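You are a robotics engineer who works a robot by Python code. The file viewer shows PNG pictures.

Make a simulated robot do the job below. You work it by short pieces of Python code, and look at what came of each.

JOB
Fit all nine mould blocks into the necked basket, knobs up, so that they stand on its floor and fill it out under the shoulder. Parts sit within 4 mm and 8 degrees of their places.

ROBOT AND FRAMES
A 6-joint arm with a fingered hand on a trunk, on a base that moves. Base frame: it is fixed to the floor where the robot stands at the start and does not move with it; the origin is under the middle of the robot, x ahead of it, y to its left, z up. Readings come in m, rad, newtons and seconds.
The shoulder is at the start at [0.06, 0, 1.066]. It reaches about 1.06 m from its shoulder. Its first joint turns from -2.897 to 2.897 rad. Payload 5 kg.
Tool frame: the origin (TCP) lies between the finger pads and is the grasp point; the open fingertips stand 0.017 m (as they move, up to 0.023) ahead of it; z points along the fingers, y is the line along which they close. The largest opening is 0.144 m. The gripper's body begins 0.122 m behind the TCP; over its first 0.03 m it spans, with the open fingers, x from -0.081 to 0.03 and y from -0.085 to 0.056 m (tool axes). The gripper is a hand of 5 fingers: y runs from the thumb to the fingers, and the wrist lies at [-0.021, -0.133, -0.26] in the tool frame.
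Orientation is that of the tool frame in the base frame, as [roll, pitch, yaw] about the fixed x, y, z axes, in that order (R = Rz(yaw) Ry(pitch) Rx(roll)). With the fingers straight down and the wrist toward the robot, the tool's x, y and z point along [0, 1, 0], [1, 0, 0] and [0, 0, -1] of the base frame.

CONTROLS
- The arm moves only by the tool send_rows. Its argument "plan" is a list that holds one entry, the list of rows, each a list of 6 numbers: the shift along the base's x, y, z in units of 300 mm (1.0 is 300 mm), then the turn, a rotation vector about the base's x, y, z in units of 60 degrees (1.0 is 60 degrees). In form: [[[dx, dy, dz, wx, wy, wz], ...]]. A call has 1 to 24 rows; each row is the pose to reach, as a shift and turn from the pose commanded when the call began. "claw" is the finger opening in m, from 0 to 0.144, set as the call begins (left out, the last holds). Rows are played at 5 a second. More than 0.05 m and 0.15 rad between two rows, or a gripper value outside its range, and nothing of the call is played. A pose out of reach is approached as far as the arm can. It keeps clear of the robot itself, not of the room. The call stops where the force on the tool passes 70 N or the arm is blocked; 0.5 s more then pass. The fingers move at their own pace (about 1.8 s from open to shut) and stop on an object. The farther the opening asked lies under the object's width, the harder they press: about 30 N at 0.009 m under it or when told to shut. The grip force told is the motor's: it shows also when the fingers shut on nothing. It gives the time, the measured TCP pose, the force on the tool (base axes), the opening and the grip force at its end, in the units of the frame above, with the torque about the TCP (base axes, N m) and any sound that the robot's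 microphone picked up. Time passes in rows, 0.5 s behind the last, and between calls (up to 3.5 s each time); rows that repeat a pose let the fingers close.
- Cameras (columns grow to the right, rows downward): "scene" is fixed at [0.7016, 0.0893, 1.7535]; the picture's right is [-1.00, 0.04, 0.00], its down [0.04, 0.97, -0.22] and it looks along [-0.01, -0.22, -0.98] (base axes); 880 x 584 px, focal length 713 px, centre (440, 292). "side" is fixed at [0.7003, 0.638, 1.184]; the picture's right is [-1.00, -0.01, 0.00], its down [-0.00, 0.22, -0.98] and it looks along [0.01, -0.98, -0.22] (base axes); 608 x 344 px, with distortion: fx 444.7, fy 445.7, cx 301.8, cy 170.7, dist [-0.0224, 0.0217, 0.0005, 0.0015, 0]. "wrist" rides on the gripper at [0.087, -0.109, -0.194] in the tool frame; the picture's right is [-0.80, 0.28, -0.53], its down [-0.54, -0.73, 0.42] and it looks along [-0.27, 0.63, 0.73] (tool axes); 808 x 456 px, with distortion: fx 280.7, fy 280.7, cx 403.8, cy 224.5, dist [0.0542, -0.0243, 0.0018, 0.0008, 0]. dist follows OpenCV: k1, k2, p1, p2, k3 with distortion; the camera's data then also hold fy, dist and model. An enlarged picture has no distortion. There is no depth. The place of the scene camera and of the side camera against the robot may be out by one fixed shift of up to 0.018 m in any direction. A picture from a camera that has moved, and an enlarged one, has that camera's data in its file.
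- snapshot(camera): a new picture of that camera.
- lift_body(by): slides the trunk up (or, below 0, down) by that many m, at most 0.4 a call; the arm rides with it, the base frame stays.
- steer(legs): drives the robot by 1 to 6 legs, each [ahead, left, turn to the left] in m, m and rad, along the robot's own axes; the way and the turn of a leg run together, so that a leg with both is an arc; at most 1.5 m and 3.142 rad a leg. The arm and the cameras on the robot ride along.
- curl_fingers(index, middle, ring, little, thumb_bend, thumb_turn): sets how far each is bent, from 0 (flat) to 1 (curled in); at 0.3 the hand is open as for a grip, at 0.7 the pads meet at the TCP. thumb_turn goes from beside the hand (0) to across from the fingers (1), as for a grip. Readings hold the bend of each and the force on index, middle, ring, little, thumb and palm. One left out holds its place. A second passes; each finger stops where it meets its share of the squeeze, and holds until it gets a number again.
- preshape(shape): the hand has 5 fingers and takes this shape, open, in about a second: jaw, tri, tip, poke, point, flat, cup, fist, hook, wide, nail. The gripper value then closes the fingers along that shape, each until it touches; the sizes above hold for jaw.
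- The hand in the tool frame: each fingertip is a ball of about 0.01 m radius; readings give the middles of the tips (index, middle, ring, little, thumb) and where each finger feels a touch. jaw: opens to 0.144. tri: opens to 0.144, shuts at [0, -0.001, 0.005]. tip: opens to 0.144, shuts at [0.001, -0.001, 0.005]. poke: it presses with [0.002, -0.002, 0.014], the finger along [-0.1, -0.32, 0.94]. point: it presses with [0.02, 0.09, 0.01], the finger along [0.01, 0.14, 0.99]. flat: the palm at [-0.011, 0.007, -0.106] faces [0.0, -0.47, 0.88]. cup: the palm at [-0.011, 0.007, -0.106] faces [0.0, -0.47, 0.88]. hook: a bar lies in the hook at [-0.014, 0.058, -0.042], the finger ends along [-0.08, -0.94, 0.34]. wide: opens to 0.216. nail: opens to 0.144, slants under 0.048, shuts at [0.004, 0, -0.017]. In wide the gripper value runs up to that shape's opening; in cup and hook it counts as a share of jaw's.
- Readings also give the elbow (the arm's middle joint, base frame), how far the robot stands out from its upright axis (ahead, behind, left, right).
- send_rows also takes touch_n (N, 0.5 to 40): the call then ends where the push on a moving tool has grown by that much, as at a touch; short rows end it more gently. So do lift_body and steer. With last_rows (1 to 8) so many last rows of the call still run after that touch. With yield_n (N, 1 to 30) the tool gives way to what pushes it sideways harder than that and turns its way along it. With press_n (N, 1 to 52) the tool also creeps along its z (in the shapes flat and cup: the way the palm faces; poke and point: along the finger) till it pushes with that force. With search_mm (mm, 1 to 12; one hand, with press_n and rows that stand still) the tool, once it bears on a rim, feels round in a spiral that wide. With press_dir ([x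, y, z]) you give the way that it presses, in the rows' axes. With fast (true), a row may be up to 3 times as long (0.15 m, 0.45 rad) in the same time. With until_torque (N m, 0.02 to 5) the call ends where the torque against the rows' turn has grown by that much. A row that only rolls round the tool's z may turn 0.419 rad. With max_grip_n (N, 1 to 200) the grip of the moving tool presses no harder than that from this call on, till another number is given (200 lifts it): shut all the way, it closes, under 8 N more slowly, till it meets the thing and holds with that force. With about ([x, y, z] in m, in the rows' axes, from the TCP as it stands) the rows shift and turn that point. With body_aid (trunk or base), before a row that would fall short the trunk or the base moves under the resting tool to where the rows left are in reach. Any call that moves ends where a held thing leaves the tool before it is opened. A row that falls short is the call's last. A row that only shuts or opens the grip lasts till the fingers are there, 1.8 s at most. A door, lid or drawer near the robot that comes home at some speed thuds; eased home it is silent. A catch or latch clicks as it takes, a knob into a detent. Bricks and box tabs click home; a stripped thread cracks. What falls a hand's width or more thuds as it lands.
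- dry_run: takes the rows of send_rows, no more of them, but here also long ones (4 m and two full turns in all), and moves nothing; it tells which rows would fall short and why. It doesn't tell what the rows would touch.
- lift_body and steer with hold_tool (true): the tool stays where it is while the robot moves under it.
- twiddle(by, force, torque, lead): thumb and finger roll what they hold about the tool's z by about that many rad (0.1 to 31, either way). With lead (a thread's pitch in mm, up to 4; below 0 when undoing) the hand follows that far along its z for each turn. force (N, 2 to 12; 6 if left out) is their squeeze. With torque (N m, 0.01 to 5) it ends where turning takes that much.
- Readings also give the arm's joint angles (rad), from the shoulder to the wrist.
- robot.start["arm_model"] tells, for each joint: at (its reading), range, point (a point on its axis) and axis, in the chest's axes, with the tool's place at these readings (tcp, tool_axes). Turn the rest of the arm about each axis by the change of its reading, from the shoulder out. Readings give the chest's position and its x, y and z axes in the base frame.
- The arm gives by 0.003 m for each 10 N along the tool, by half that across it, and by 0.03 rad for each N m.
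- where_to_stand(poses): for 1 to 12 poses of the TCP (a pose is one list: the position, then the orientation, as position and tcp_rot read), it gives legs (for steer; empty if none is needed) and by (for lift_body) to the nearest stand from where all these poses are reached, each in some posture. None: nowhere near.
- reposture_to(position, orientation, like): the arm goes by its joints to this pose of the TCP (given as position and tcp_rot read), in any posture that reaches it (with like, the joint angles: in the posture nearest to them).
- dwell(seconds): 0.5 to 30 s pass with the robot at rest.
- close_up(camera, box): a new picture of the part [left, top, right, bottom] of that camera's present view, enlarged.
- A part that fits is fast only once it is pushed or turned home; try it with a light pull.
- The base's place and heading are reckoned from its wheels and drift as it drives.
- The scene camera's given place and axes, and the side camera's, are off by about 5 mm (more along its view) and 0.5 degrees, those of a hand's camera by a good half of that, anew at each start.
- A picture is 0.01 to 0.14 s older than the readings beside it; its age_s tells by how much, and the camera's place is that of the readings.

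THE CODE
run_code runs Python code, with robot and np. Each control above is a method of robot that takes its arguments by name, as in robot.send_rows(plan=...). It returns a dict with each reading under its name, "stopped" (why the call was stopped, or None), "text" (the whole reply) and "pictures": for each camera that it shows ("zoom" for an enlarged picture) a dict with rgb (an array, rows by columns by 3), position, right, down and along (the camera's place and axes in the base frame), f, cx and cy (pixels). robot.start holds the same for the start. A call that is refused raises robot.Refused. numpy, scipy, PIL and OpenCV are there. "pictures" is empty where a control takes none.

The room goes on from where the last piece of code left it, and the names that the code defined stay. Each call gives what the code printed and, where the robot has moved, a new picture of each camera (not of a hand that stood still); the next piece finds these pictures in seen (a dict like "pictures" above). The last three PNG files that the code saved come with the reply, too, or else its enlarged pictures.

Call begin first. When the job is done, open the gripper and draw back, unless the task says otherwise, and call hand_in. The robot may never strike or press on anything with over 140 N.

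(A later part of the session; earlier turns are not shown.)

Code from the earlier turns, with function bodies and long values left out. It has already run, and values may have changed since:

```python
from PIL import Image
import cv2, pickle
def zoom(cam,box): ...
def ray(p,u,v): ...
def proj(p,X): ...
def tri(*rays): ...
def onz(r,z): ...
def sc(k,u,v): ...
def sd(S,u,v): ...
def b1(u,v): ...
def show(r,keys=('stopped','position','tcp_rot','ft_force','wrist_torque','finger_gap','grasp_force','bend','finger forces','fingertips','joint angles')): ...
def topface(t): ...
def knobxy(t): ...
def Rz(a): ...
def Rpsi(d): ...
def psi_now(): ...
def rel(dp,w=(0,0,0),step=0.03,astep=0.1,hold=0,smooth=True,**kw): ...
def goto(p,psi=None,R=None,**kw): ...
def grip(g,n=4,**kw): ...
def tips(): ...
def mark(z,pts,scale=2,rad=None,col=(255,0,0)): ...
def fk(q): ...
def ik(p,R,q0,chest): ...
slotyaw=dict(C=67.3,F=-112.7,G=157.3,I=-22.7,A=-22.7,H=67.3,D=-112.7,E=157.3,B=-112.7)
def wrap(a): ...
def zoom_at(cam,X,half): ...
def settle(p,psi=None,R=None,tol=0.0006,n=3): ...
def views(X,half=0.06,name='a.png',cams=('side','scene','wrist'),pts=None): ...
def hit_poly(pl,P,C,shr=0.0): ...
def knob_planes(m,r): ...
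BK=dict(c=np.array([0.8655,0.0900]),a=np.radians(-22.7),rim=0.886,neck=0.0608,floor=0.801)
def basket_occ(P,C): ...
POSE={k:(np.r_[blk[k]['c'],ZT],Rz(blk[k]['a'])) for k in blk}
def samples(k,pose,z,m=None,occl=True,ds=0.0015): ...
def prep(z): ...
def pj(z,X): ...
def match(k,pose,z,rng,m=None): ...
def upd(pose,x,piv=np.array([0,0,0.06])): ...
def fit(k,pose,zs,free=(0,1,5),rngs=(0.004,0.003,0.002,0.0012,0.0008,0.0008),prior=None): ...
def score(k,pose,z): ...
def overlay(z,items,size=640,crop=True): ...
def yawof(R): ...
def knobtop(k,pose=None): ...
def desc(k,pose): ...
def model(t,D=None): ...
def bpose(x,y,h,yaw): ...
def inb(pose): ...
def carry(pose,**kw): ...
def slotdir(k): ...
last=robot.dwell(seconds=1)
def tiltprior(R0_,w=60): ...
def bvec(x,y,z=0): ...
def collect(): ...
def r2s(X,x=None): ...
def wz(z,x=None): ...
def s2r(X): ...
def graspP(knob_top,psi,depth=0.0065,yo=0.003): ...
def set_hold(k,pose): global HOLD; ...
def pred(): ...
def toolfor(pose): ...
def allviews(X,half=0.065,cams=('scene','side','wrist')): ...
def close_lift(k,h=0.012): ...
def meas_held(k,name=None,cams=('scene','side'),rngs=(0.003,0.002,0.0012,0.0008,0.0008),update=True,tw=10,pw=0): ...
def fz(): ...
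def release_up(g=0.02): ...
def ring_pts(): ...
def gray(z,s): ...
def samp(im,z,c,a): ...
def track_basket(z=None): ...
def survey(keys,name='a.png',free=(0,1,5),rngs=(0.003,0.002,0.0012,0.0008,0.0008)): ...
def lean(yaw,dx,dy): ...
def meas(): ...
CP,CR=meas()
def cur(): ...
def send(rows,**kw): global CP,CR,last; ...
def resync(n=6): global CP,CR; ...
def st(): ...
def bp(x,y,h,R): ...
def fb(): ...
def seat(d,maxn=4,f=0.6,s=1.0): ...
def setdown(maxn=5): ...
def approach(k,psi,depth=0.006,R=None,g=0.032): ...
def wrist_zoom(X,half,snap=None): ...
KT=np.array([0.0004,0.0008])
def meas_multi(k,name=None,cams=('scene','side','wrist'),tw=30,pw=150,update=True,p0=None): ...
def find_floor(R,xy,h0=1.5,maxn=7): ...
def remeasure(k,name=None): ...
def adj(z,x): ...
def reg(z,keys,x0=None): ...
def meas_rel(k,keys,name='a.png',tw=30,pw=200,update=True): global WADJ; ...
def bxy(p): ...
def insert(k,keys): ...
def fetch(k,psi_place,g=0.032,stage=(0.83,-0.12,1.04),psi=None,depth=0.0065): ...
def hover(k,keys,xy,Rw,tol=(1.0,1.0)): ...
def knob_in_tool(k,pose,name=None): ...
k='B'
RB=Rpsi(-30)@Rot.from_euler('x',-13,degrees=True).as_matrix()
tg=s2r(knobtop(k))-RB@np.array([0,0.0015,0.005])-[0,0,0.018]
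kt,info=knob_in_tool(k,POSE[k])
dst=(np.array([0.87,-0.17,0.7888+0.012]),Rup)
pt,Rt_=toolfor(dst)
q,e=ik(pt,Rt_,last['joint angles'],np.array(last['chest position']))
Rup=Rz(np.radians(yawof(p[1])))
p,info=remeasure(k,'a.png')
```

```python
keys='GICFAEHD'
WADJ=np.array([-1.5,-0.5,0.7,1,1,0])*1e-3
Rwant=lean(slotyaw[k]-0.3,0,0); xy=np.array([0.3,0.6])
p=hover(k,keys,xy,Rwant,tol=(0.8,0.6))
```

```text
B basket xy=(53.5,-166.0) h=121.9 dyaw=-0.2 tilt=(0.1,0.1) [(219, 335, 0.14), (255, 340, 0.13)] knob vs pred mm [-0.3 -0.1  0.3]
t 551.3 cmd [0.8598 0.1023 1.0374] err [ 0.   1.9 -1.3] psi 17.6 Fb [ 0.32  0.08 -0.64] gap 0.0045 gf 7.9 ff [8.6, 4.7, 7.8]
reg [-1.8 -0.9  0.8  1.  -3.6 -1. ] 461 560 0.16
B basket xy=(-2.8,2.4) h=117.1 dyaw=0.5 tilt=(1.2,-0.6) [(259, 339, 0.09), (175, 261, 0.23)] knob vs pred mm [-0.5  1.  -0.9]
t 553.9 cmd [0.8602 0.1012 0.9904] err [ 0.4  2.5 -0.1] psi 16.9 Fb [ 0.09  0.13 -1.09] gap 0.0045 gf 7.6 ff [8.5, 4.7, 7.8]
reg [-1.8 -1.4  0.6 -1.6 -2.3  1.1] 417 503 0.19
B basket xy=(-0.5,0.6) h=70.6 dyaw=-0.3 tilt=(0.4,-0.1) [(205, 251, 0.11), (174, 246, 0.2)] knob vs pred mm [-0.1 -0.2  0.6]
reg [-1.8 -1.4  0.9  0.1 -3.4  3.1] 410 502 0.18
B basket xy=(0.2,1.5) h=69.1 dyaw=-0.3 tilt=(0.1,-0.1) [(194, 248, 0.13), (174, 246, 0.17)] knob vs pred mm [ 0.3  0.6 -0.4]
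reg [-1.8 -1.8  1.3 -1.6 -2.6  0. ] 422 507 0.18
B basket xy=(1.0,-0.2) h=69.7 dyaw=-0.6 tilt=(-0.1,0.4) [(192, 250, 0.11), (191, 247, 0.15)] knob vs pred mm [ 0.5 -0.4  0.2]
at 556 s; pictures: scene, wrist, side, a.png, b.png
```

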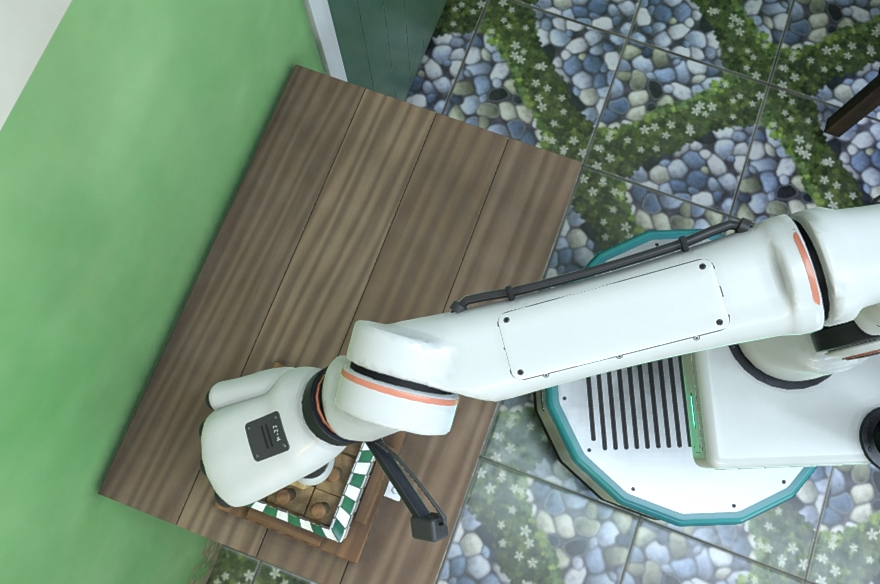

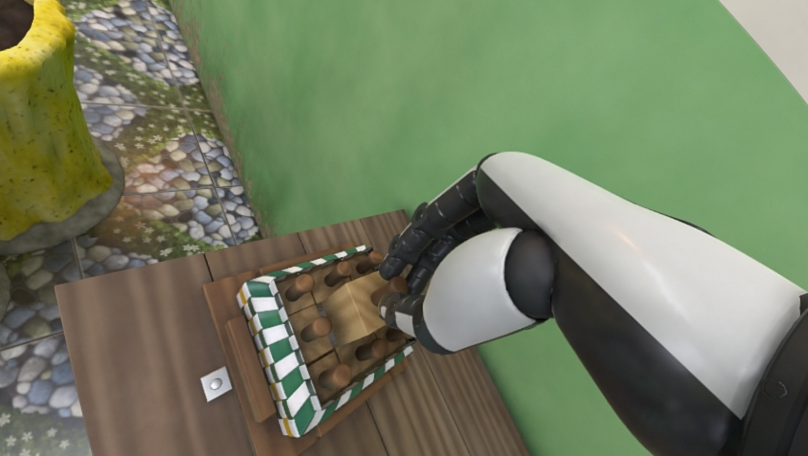

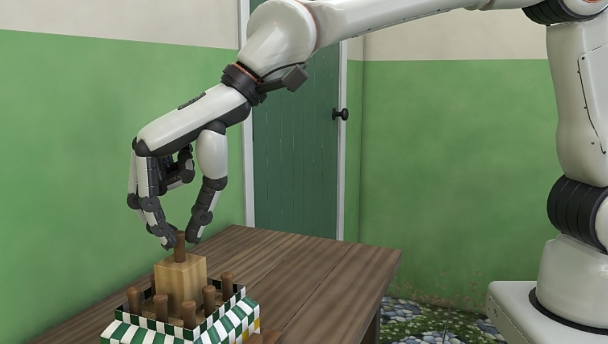

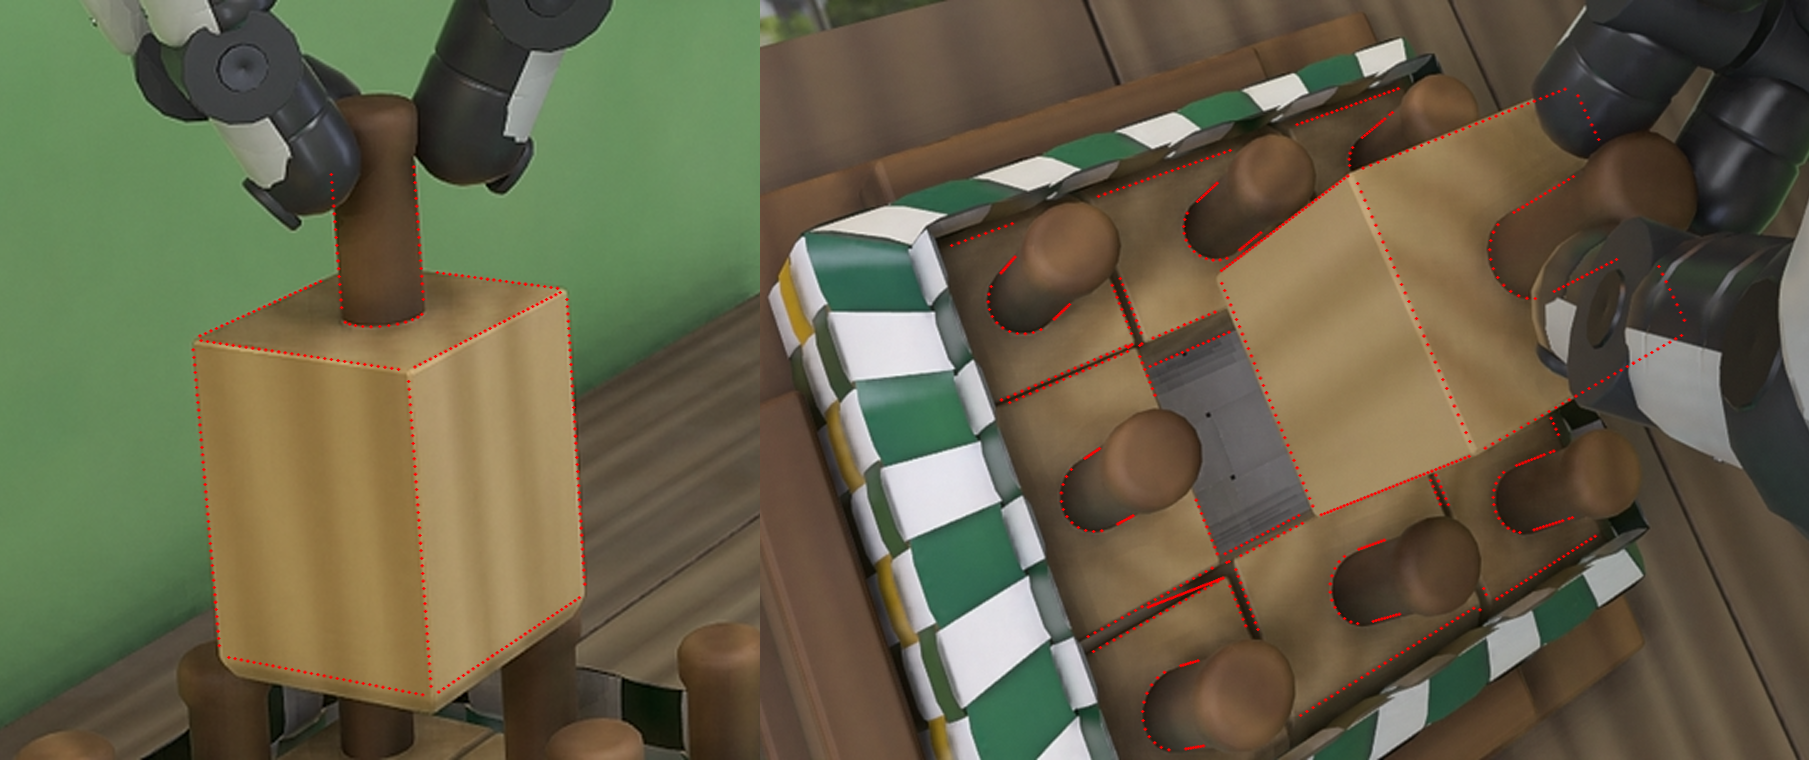

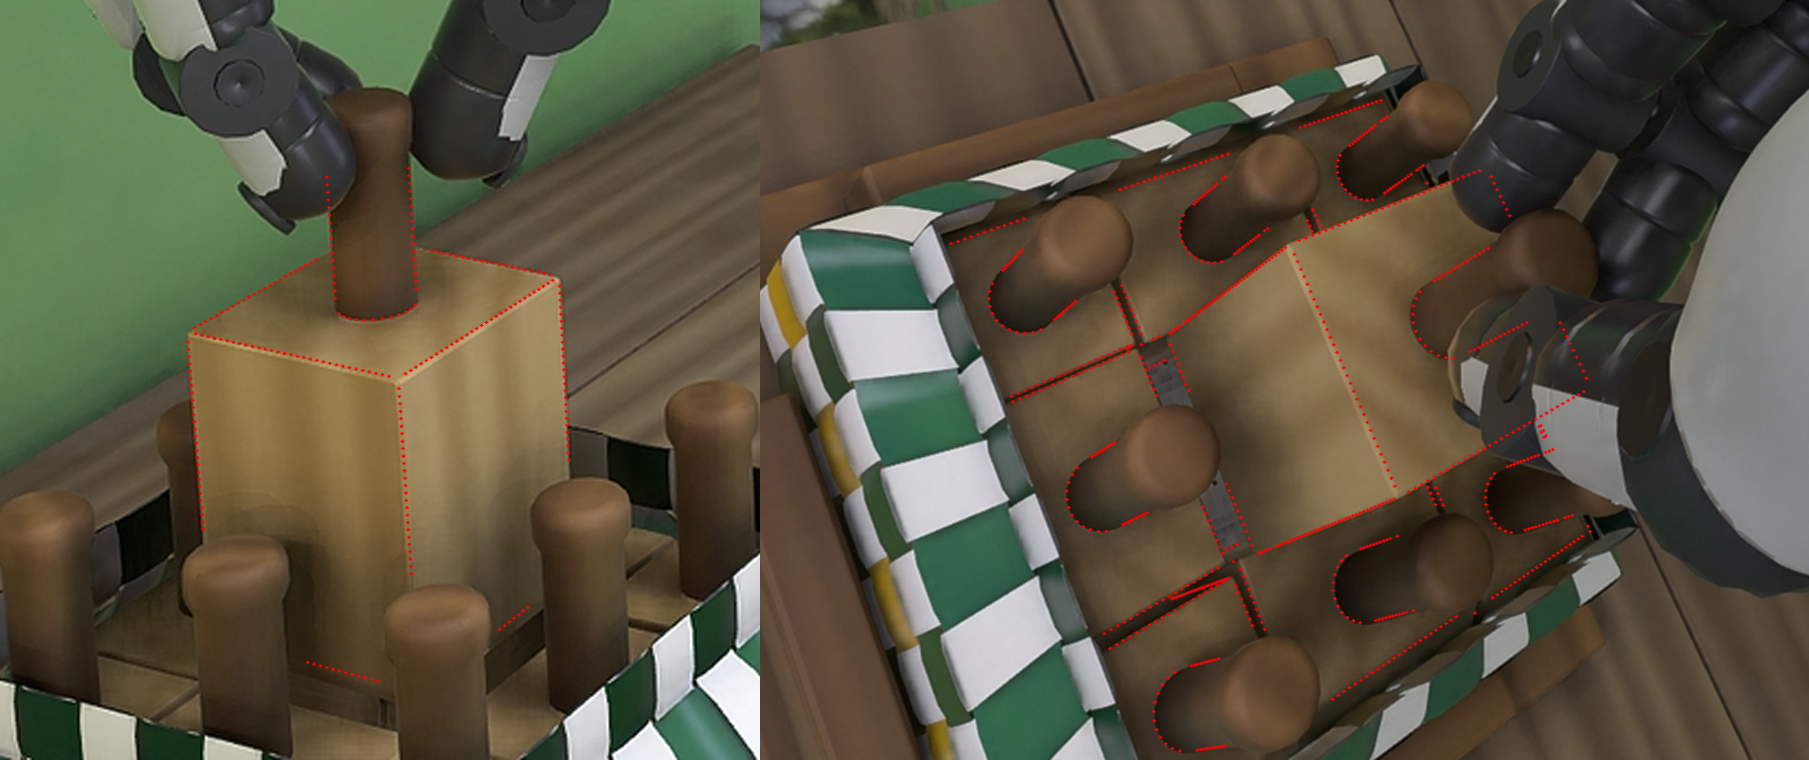

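```python
rel(bvec(-0.3,0.4),hold=2)
p=insert(k,keys)
if p is not None:
    rel([0,0,-0.034],step=0.005,hold=5,touch_n=2.5); st()
    p=meas_rel(k,keys,'b.png')
```

```text
t 559.4 cmd [0.8599 0.1013 0.9746] err [-0.5  3.2  0.7] psi 16.9 Fb [-0.24  0.15 -0.93] gap 0.005 gf 7.7 ff [7.2, 2.7, 7.3]
reg [-2.2 -1.6  0.3 -1.3 -1.9 -0.4] 405 483 0.16
B basket xy=(-0.2,0.9) h=55.2 dyaw=-0.4 tilt=(-0.0,-0.2) [(161, 199, 0.12), (167, 221, 0.13)] knob vs pred mm [-0.9  0.   0.5]
t 562.8 cmd [0.8599 0.1013 0.9406] err [ 0.5  0.6 -1.3] psi 16.9 Fb [-0.25  0.18 -1.04] gap 0.005 gf 7.8 ff [7.2, 2.7, 7.4]
reg [-1.9 -1.   1.2 -1.3 -2.5  0.6] 363 442 0.17
B basket xy=(0.8,-0.0) h=20.2 dyaw=-1.1 tilt=(-0.8,0.5) [(73, 88, 0.12), (109, 167, 0.12)] knob vs pred mm [-0.3  0.3 -1. ]
at 563 s; pictures: scene, wrist, side, a.png, b.png
```

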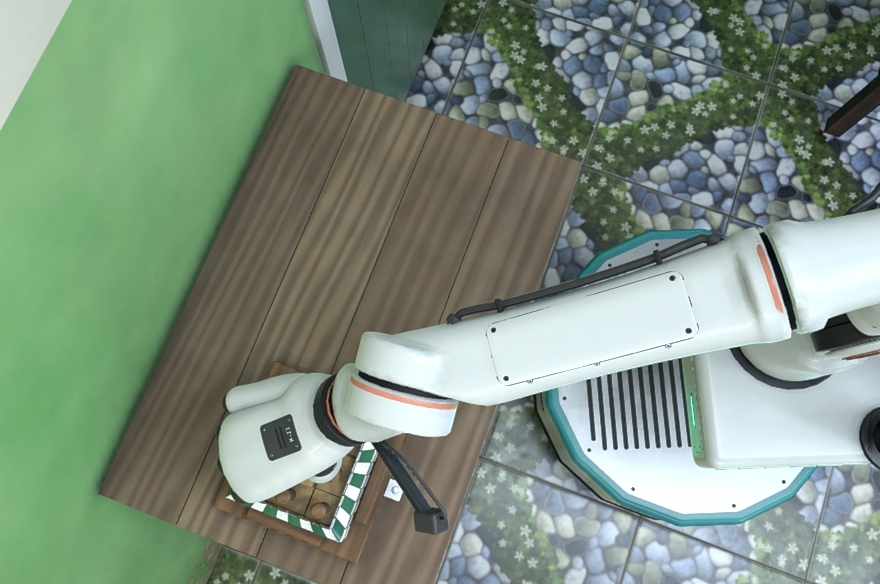

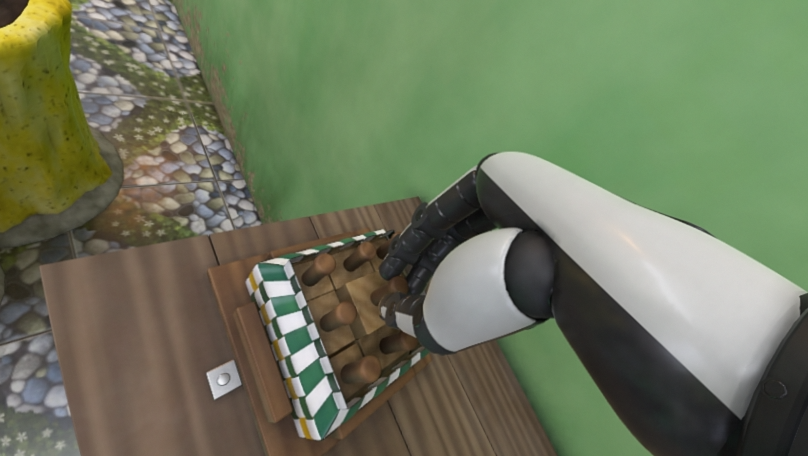

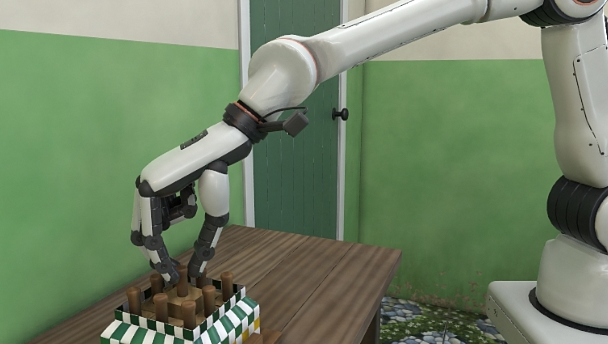

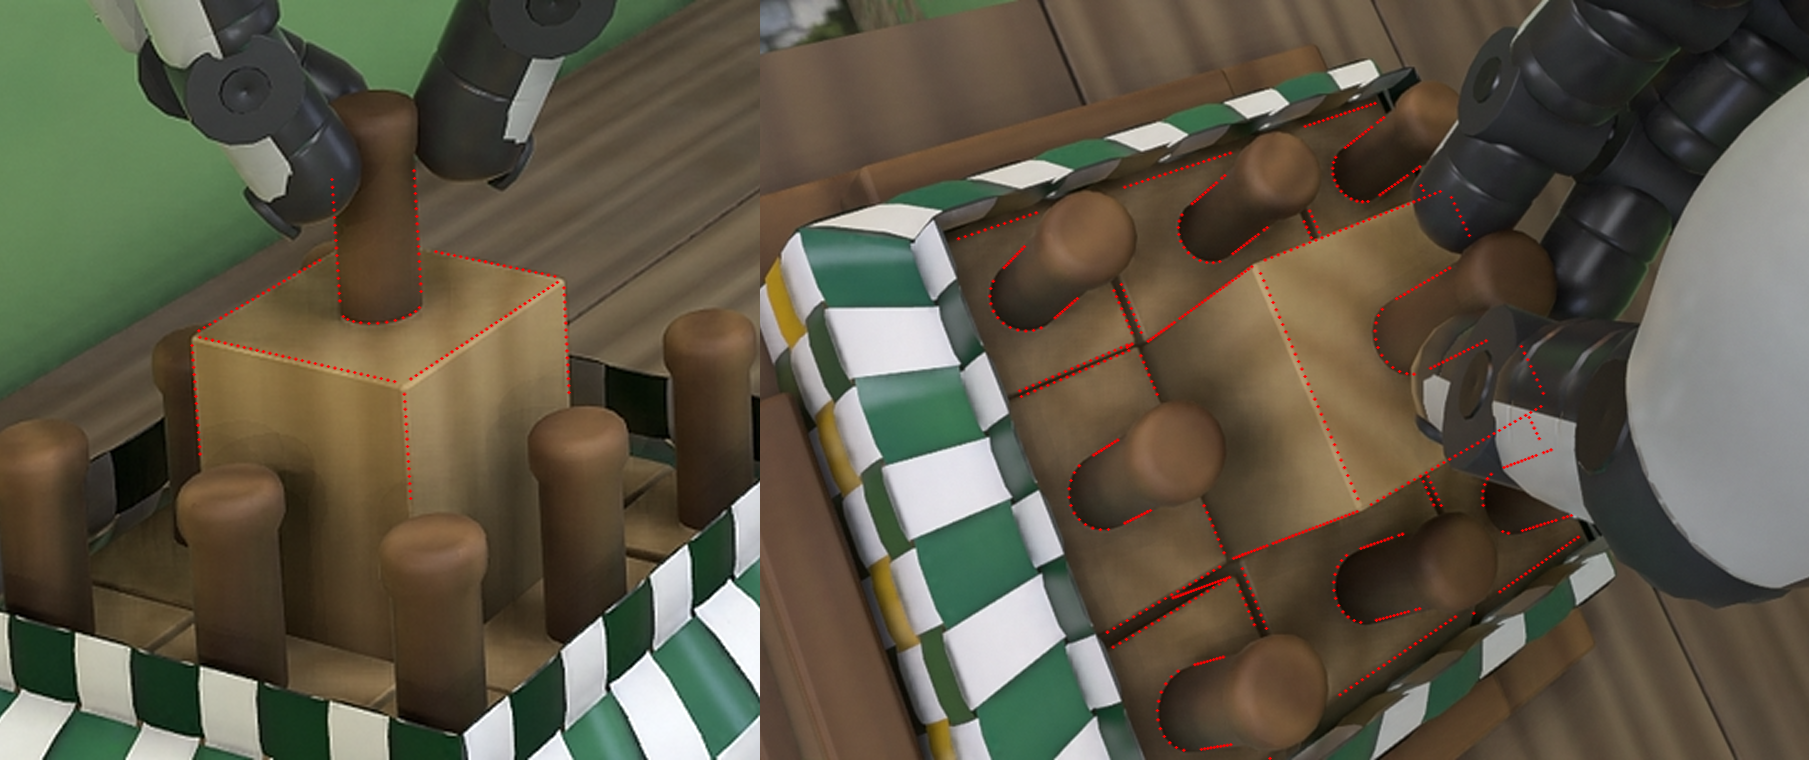

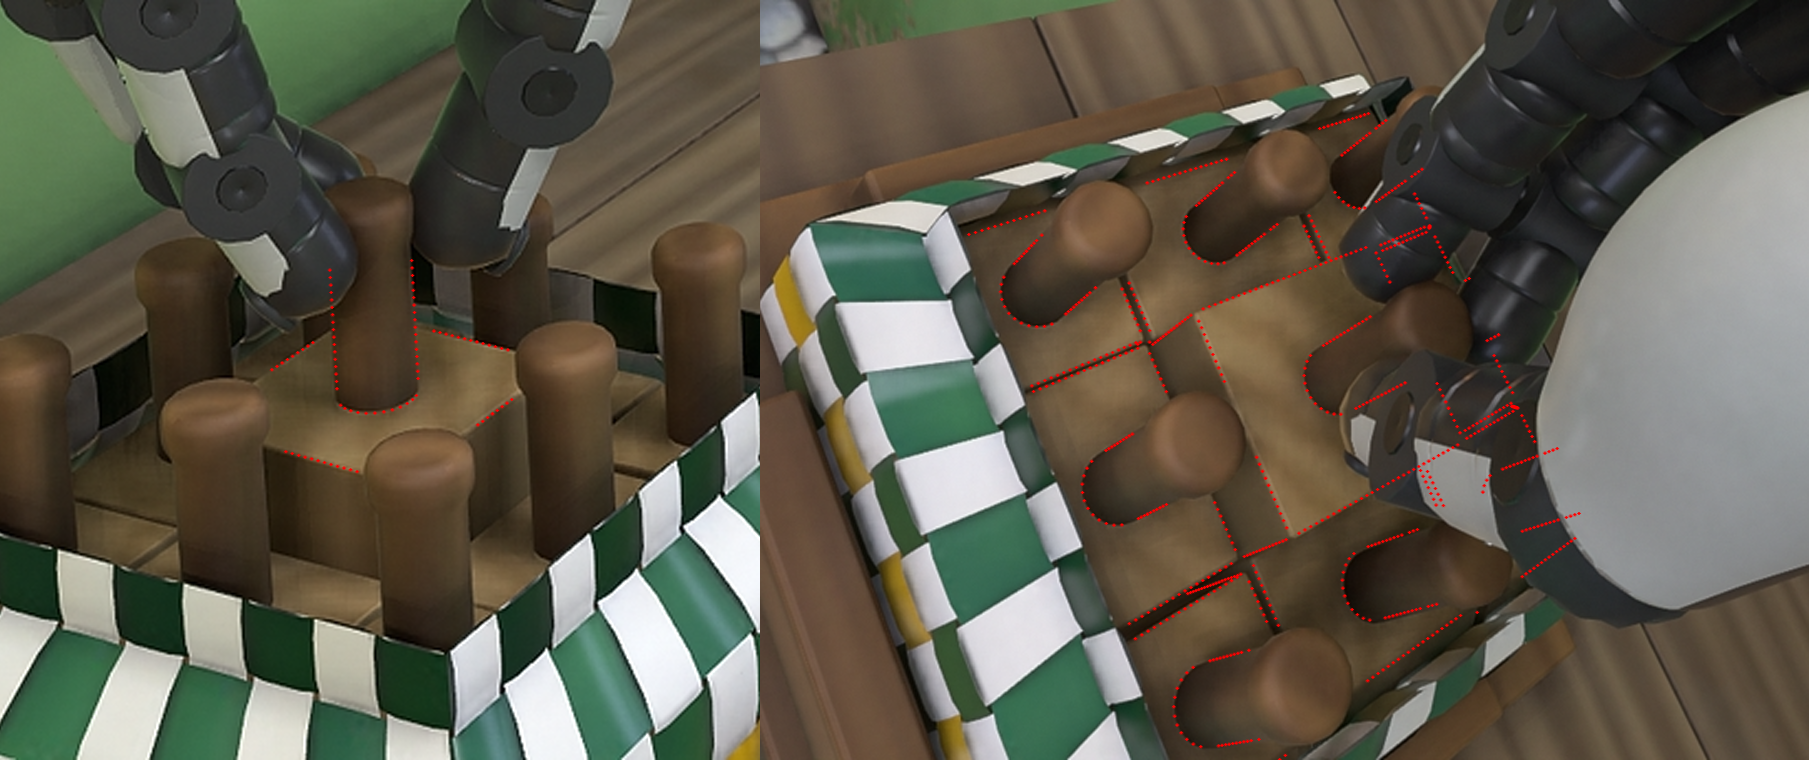

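```python
rel([0,0,-0.0165],step=0.003,hold=5,touch_n=2.5); st()
if not last['stopped']:
    rel([0,0,-0.002],hold=5); st()
    setdown(6)
print(inb(pred()), last['touch'])
p=meas_rel(k,keys,'b.png',update=False)
```

```text
t 565.8 cmd [0.8599 0.1013 0.9241] err [-1.1  1.2 -1.3] psi 16.9 Fb [ 0.41  0.08 -0.94] gap 0.005 gf 8.2 ff [6.8, 3.4, 7.3]
t 567.1 cmd [0.8599 0.1013 0.9221] err [-0.   0.8 -2.1] psi 16.9 Fb [ 0.47  0.2  -0.71] gap 0.0054 gf 8.7 ff [7.3, 2.9, 7.4]
t 568.4 cmd [0.8599 0.1013 0.9214] err [-0.   2.5 -0. ] psi 16.9 Fb [ 0.37  0.02 -0.93] gap 0.0054 gf 7.8 ff [7.2, 3.1, 7.4]
t 569.7 cmd [0.8599 0.1013 0.9207] err [ 0.3  1.2 -0.7] psi 16.9 Fb [-0.15 -0.02 -0.24] gap 0.0054 gf 8.6 ff [7.2, 2.9, 7.5]
t 571.0 cmd [0.8599 0.1013 0.92  ] err [ 0.3  1.2 -0. ] psi 16.9 Fb [-0.09  0.02 -0.65] gap 0.0054 gf 8.5 ff [7.2, 2.9, 7.6]
t 572.3 cmd [0.8599 0.1013 0.9193] err [0.2 0.9 0.3] psi 16.9 Fb [-0.08 -0.53  1.51] gap 0.0055 gf 8.4 ff [7.3, 3.2, 7.9]
basket xy=(0.8,0.1) h=-1.1 dyaw=-1.1 tilt=(-0.8,0.5) [[0.0088, 0.0094, 0.0057], [-0.0054, 0.0067, 0.0057], None, None, [0.0003, -0.006, 0.0053]]
reg [-2.3 -0.5  0.9  1.   0.6  0. ] 382 474 0.19
B basket xy=(0.5,-0.2) h=-0.5 dyaw=0.2 tilt=(-0.4,0.4) [(40, 45, 0.12), (70, 101, 0.08)] knob vs pred mm [ 0.3 -0.4  0.6]
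at 572 s; pictures: scene, wrist, side, b.png
```

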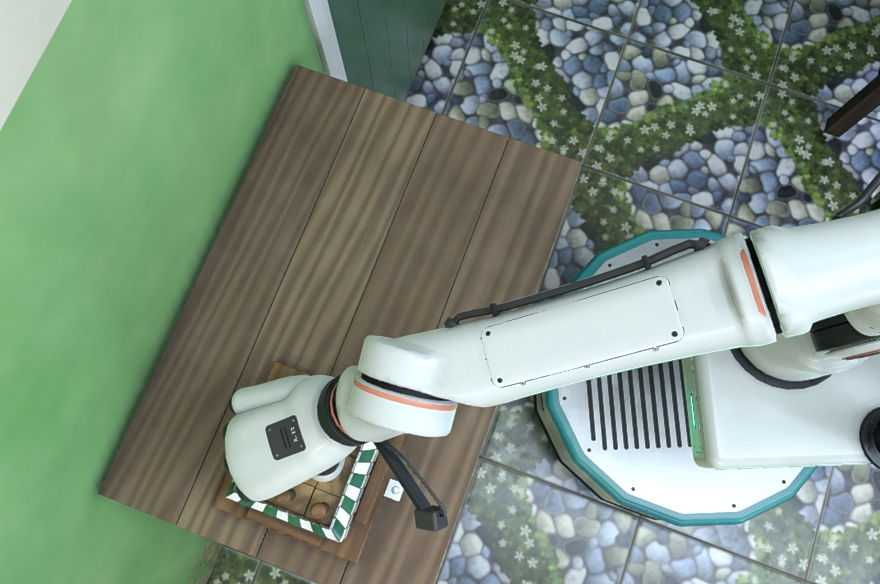

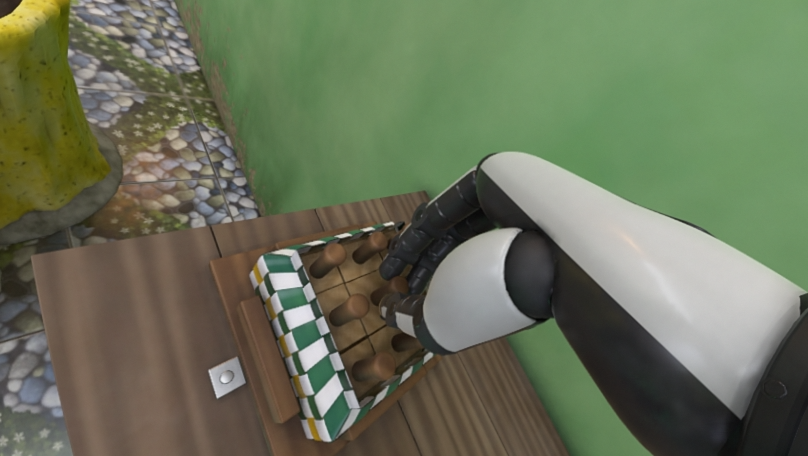

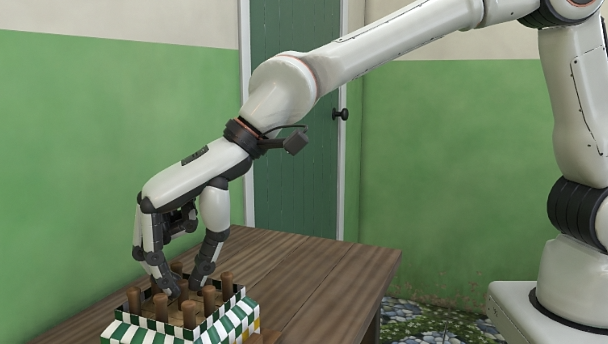

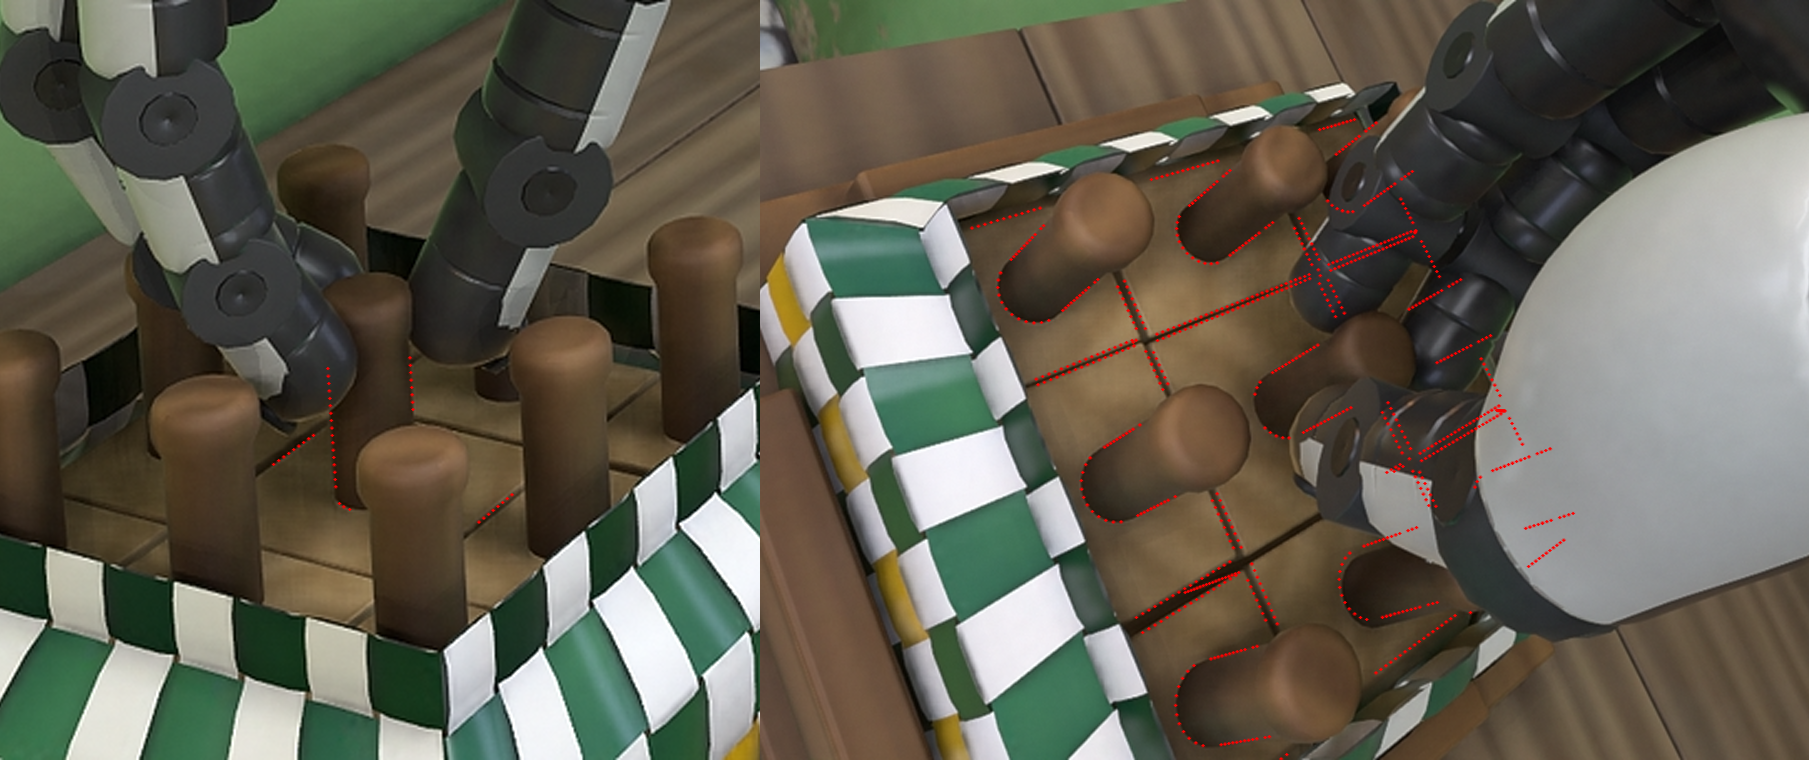

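```python
grip(0.013,6); st()
rel([0,0,0.02],step=0.004,hold=2); st()
rel([0,0,0.08],step=0.025)
goto([0.72,-0.15,1.06],20,hold=2)
grip(0.12,8); st()
POSE['B']=bpose(0.4,0,0,slotyaw['B']); POSE['D']=bpose(0.2,-48.5,0,slotyaw['D'])
zs=survey('BDGICFAEH')
print('with height free')
X=np.r_[BK['c'],0.865]
for j in 'BDGICFAEH':
    p,info=fit(j,POSE[j],zs,free=(0,1,2,5),rngs=(0.0015,0.001,0.0008)); print(j,inb(p),info)
Image.fromarray(np.hstack([cv2.resize(zs[0]['rgb'][:,120:760],(877,800),interpolation=cv2.INTER_CUBIC),cv2.resize(zs[1]['rgb'],(1406,800),interpolation=cv2.INTER_CUBIC)[:,150:-150]])).save('b.png')
```

```text
t 574.5 cmd [0.8599 0.1013 0.9193] err [-0.6  2.   0.5] psi 16.9 Fb [-0.27  0.11  0.98] gap 0.0115 gf 0.0 ff [0.0, 1.6, 0.0]
t 576.6 cmd [0.8599 0.1013 0.9393] err [ 0.5  1.8 -0. ] psi 16.9 Fb [-0.24  0.07 -0.14] gap 0.0127 gf 0.1 ff [0.0, 0.0, 0.1]
t 584.5 cmd [ 0.72 -0.15  1.06] err [-0.2  3.2  0.3] psi 20.0 Fb [-0.02  0.08 -0.11] gap 0.1222 gf 0.0 ff [0.1, 0.0, 0.0]
basket shift mm [0.7 0.5] yaw -22.69 res 0.44
B basket xy=(-0.5,0.6) h=0.0 dyaw=1.0 tilt=(0.0,0.0) [(139, 170, 0.14), (29, 48, 0.28)]
D basket xy=(-0.0,-48.8) h=0.0 dyaw=0.5 tilt=(0.0,0.0) [(115, 122, 0.09), (54, 54, 0.2)]
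G basket xy=(-49.2,-49.8) h=0.0 dyaw=0.5 tilt=(0.0,0.0) [(54, 56, 0.06), (38, 42, 0.15)]
I basket xy=(50.3,49.5) h=0.0 dyaw=0.3 tilt=(0.0,0.0) [(71, 96, 0.31), (31, 45, 0.37)]
C basket xy=(-49.8,49.6) h=0.0 dyaw=0.5 tilt=(0.0,0.0) [(58, 61, 0.06), (12, 23, 0.26)]
F basket xy=(49.7,-49.0) h=0.0 dyaw=0.1 tilt=(0.0,0.0) [(83, 94, 0.09), (39, 55, 0.33)]
A basket xy=(49.5,0.2) h=0.0 dyaw=0.1 tilt=(0.0,0.0) [(114, 128, 0.06), (34, 57, 0.35)]
E basket xy=(-49.6,0.8) h=0.0 dyaw=0.4 tilt=(0.0,0.0) [(83, 122, 0.05), (37, 39, 0.25)]
H basket xy=(0.0,49.2) h=0.0 dyaw=0.0 tilt=(0.0,0.0) [(121, 125, 0.12), (35, 45, 0.35)]
with height free
B basket xy=(-0.4,0.4) h=-0.4 dyaw=0.7 tilt=(0.0,0.0) [(143, 178, 0.07), (26, 43, 0.25)]
D basket xy=(0.0,-48.8) h=-0.2 dyaw=0.5 tilt=(0.0,0.0) [(114, 122, 0.08), (43, 48, 0.13)]
G basket xy=(-49.2,-49.8) h=-0.2 dyaw=0.5 tilt=(0.0,0.0) [(54, 56, 0.06), (36, 40, 0.1)]
I basket xy=(50.4,49.5) h=-0.6 dyaw=0.5 tilt=(0.0,0.0) [(67, 92, 0.24), (35, 47, 0.27)]
C basket xy=(-49.6,49.6) h=-0.9 dyaw=0.4 tilt=(0.0,0.0) [(63, 66, 0.06), (21, 21, 0.31)]
F basket xy=(49.9,-49.0) h=-0.3 dyaw=0.2 tilt=(0.0,0.0) [(81, 89, 0.19), (31, 47, 0.12)]
A basket xy=(49.7,0.3) h=-0.4 dyaw=0.1 tilt=(0.0,0.0) [(116, 128, 0.1), (28, 46, 0.26)]
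E basket xy=(-49.5,0.8) h=-0.2 dyaw=0.4 tilt=(0.0,0.0) [(83, 122, 0.04), (37, 38, 0.17)]
H basket xy=(0.1,49.2) h=-0.5 dyaw=0.2 tilt=(0.0,0.0) [(122, 126, 0.12), (33, 45, 0.29)]
at 585 s; pictures: scene, wrist, side, a.png, b.png
```

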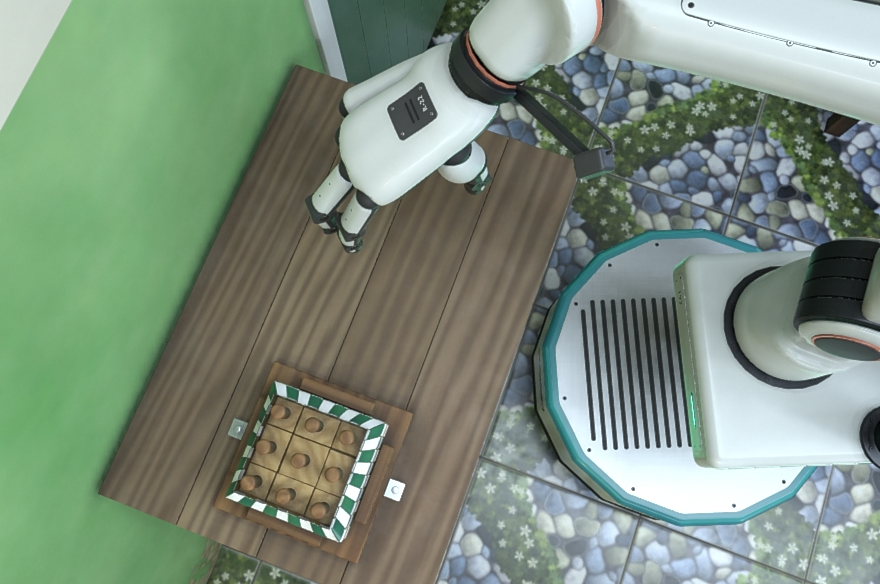

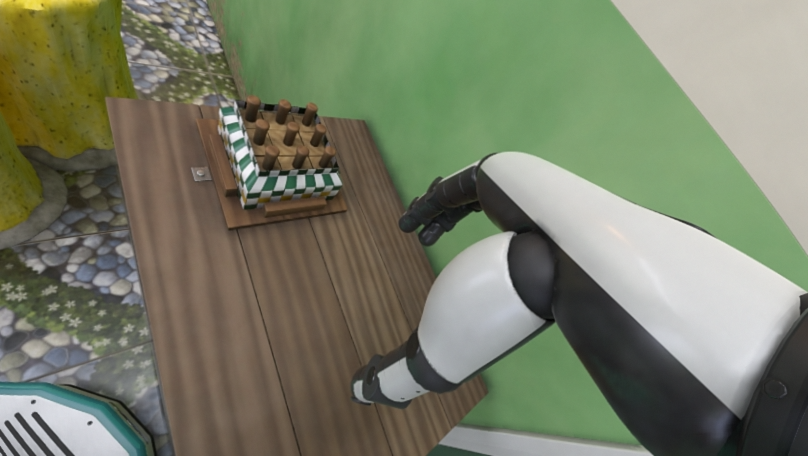

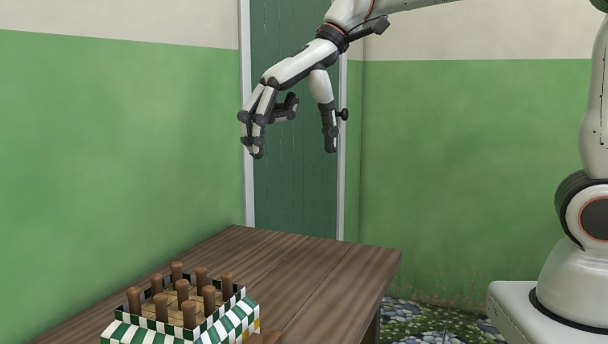

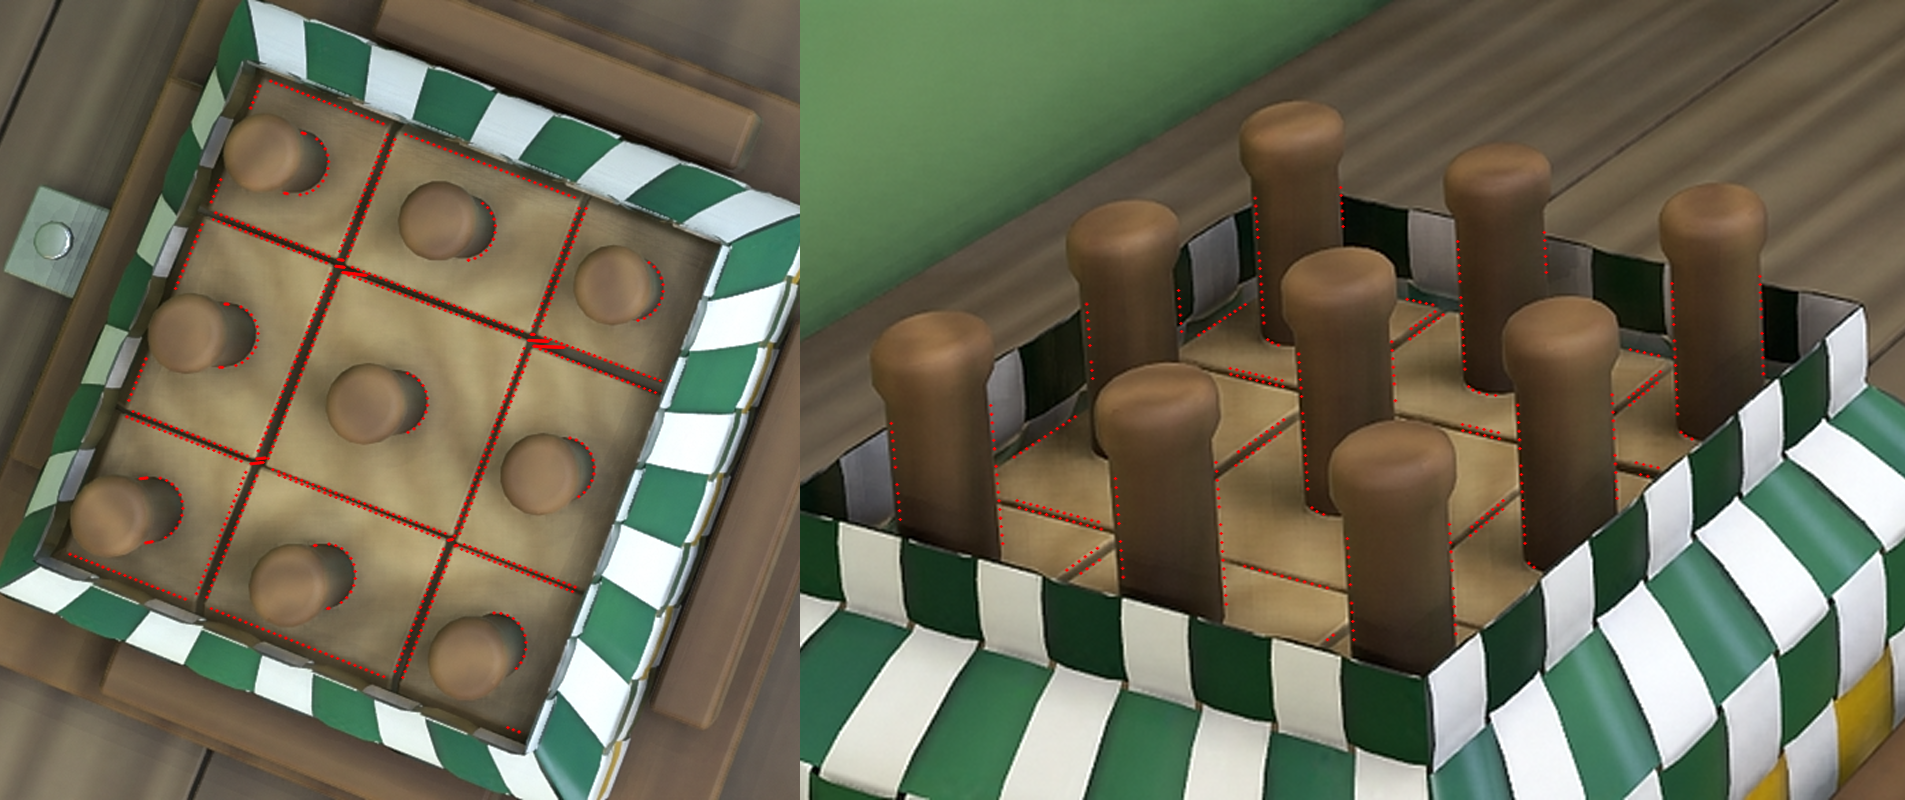

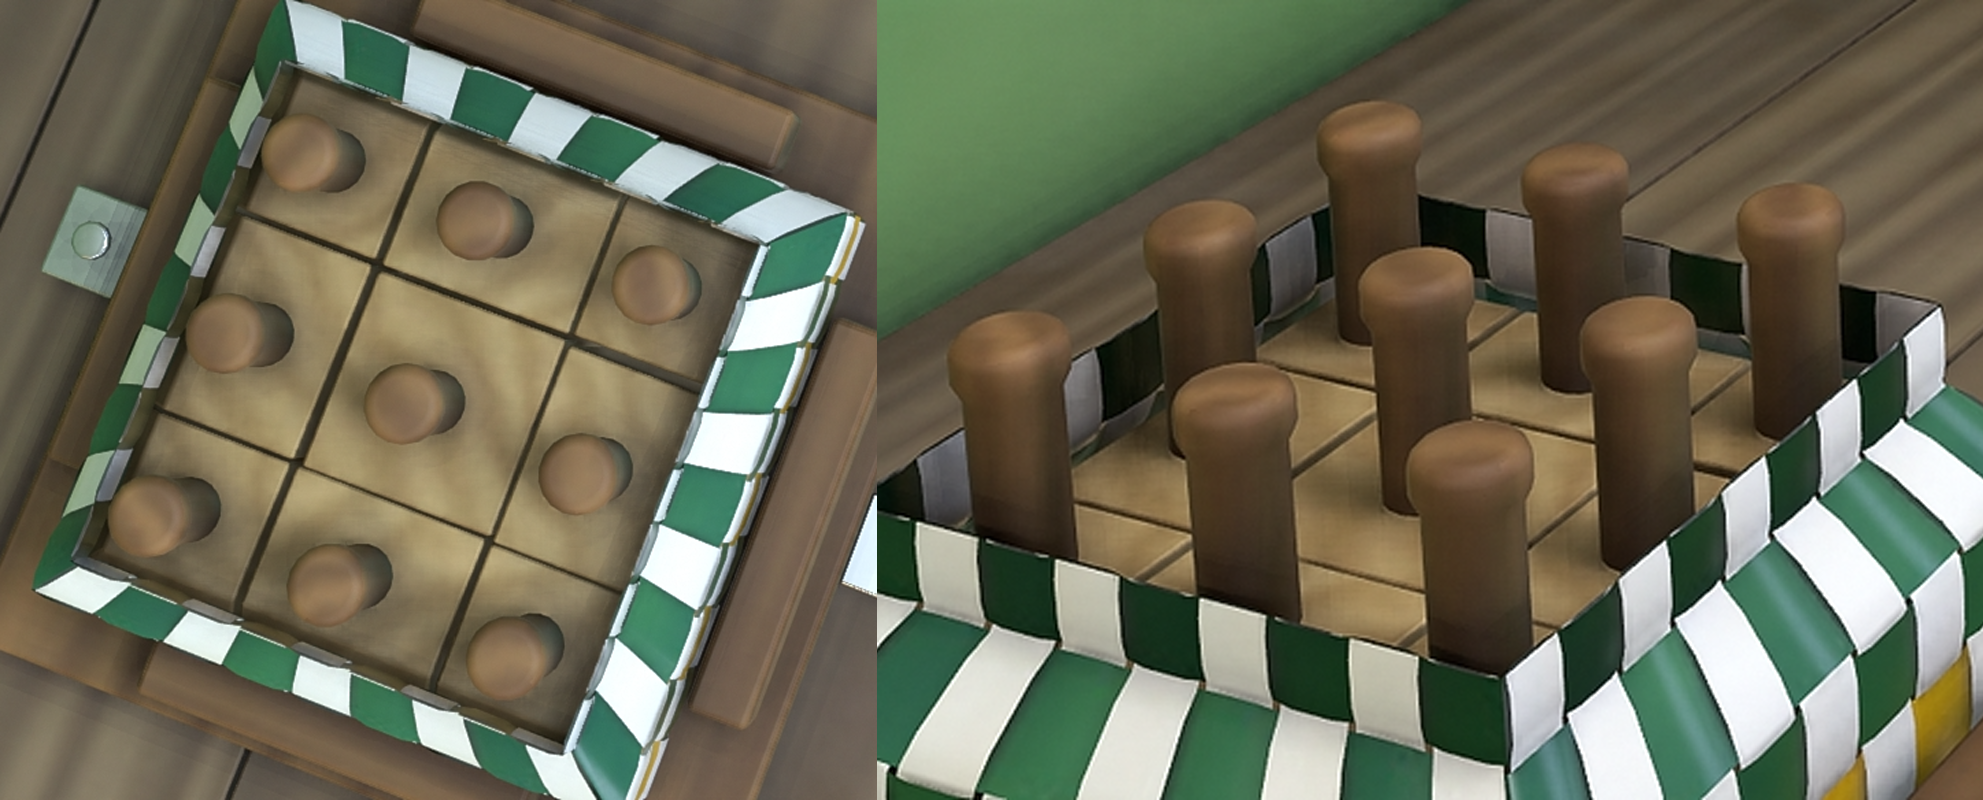

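Request:
hand_in()

```text
Handed in.
```

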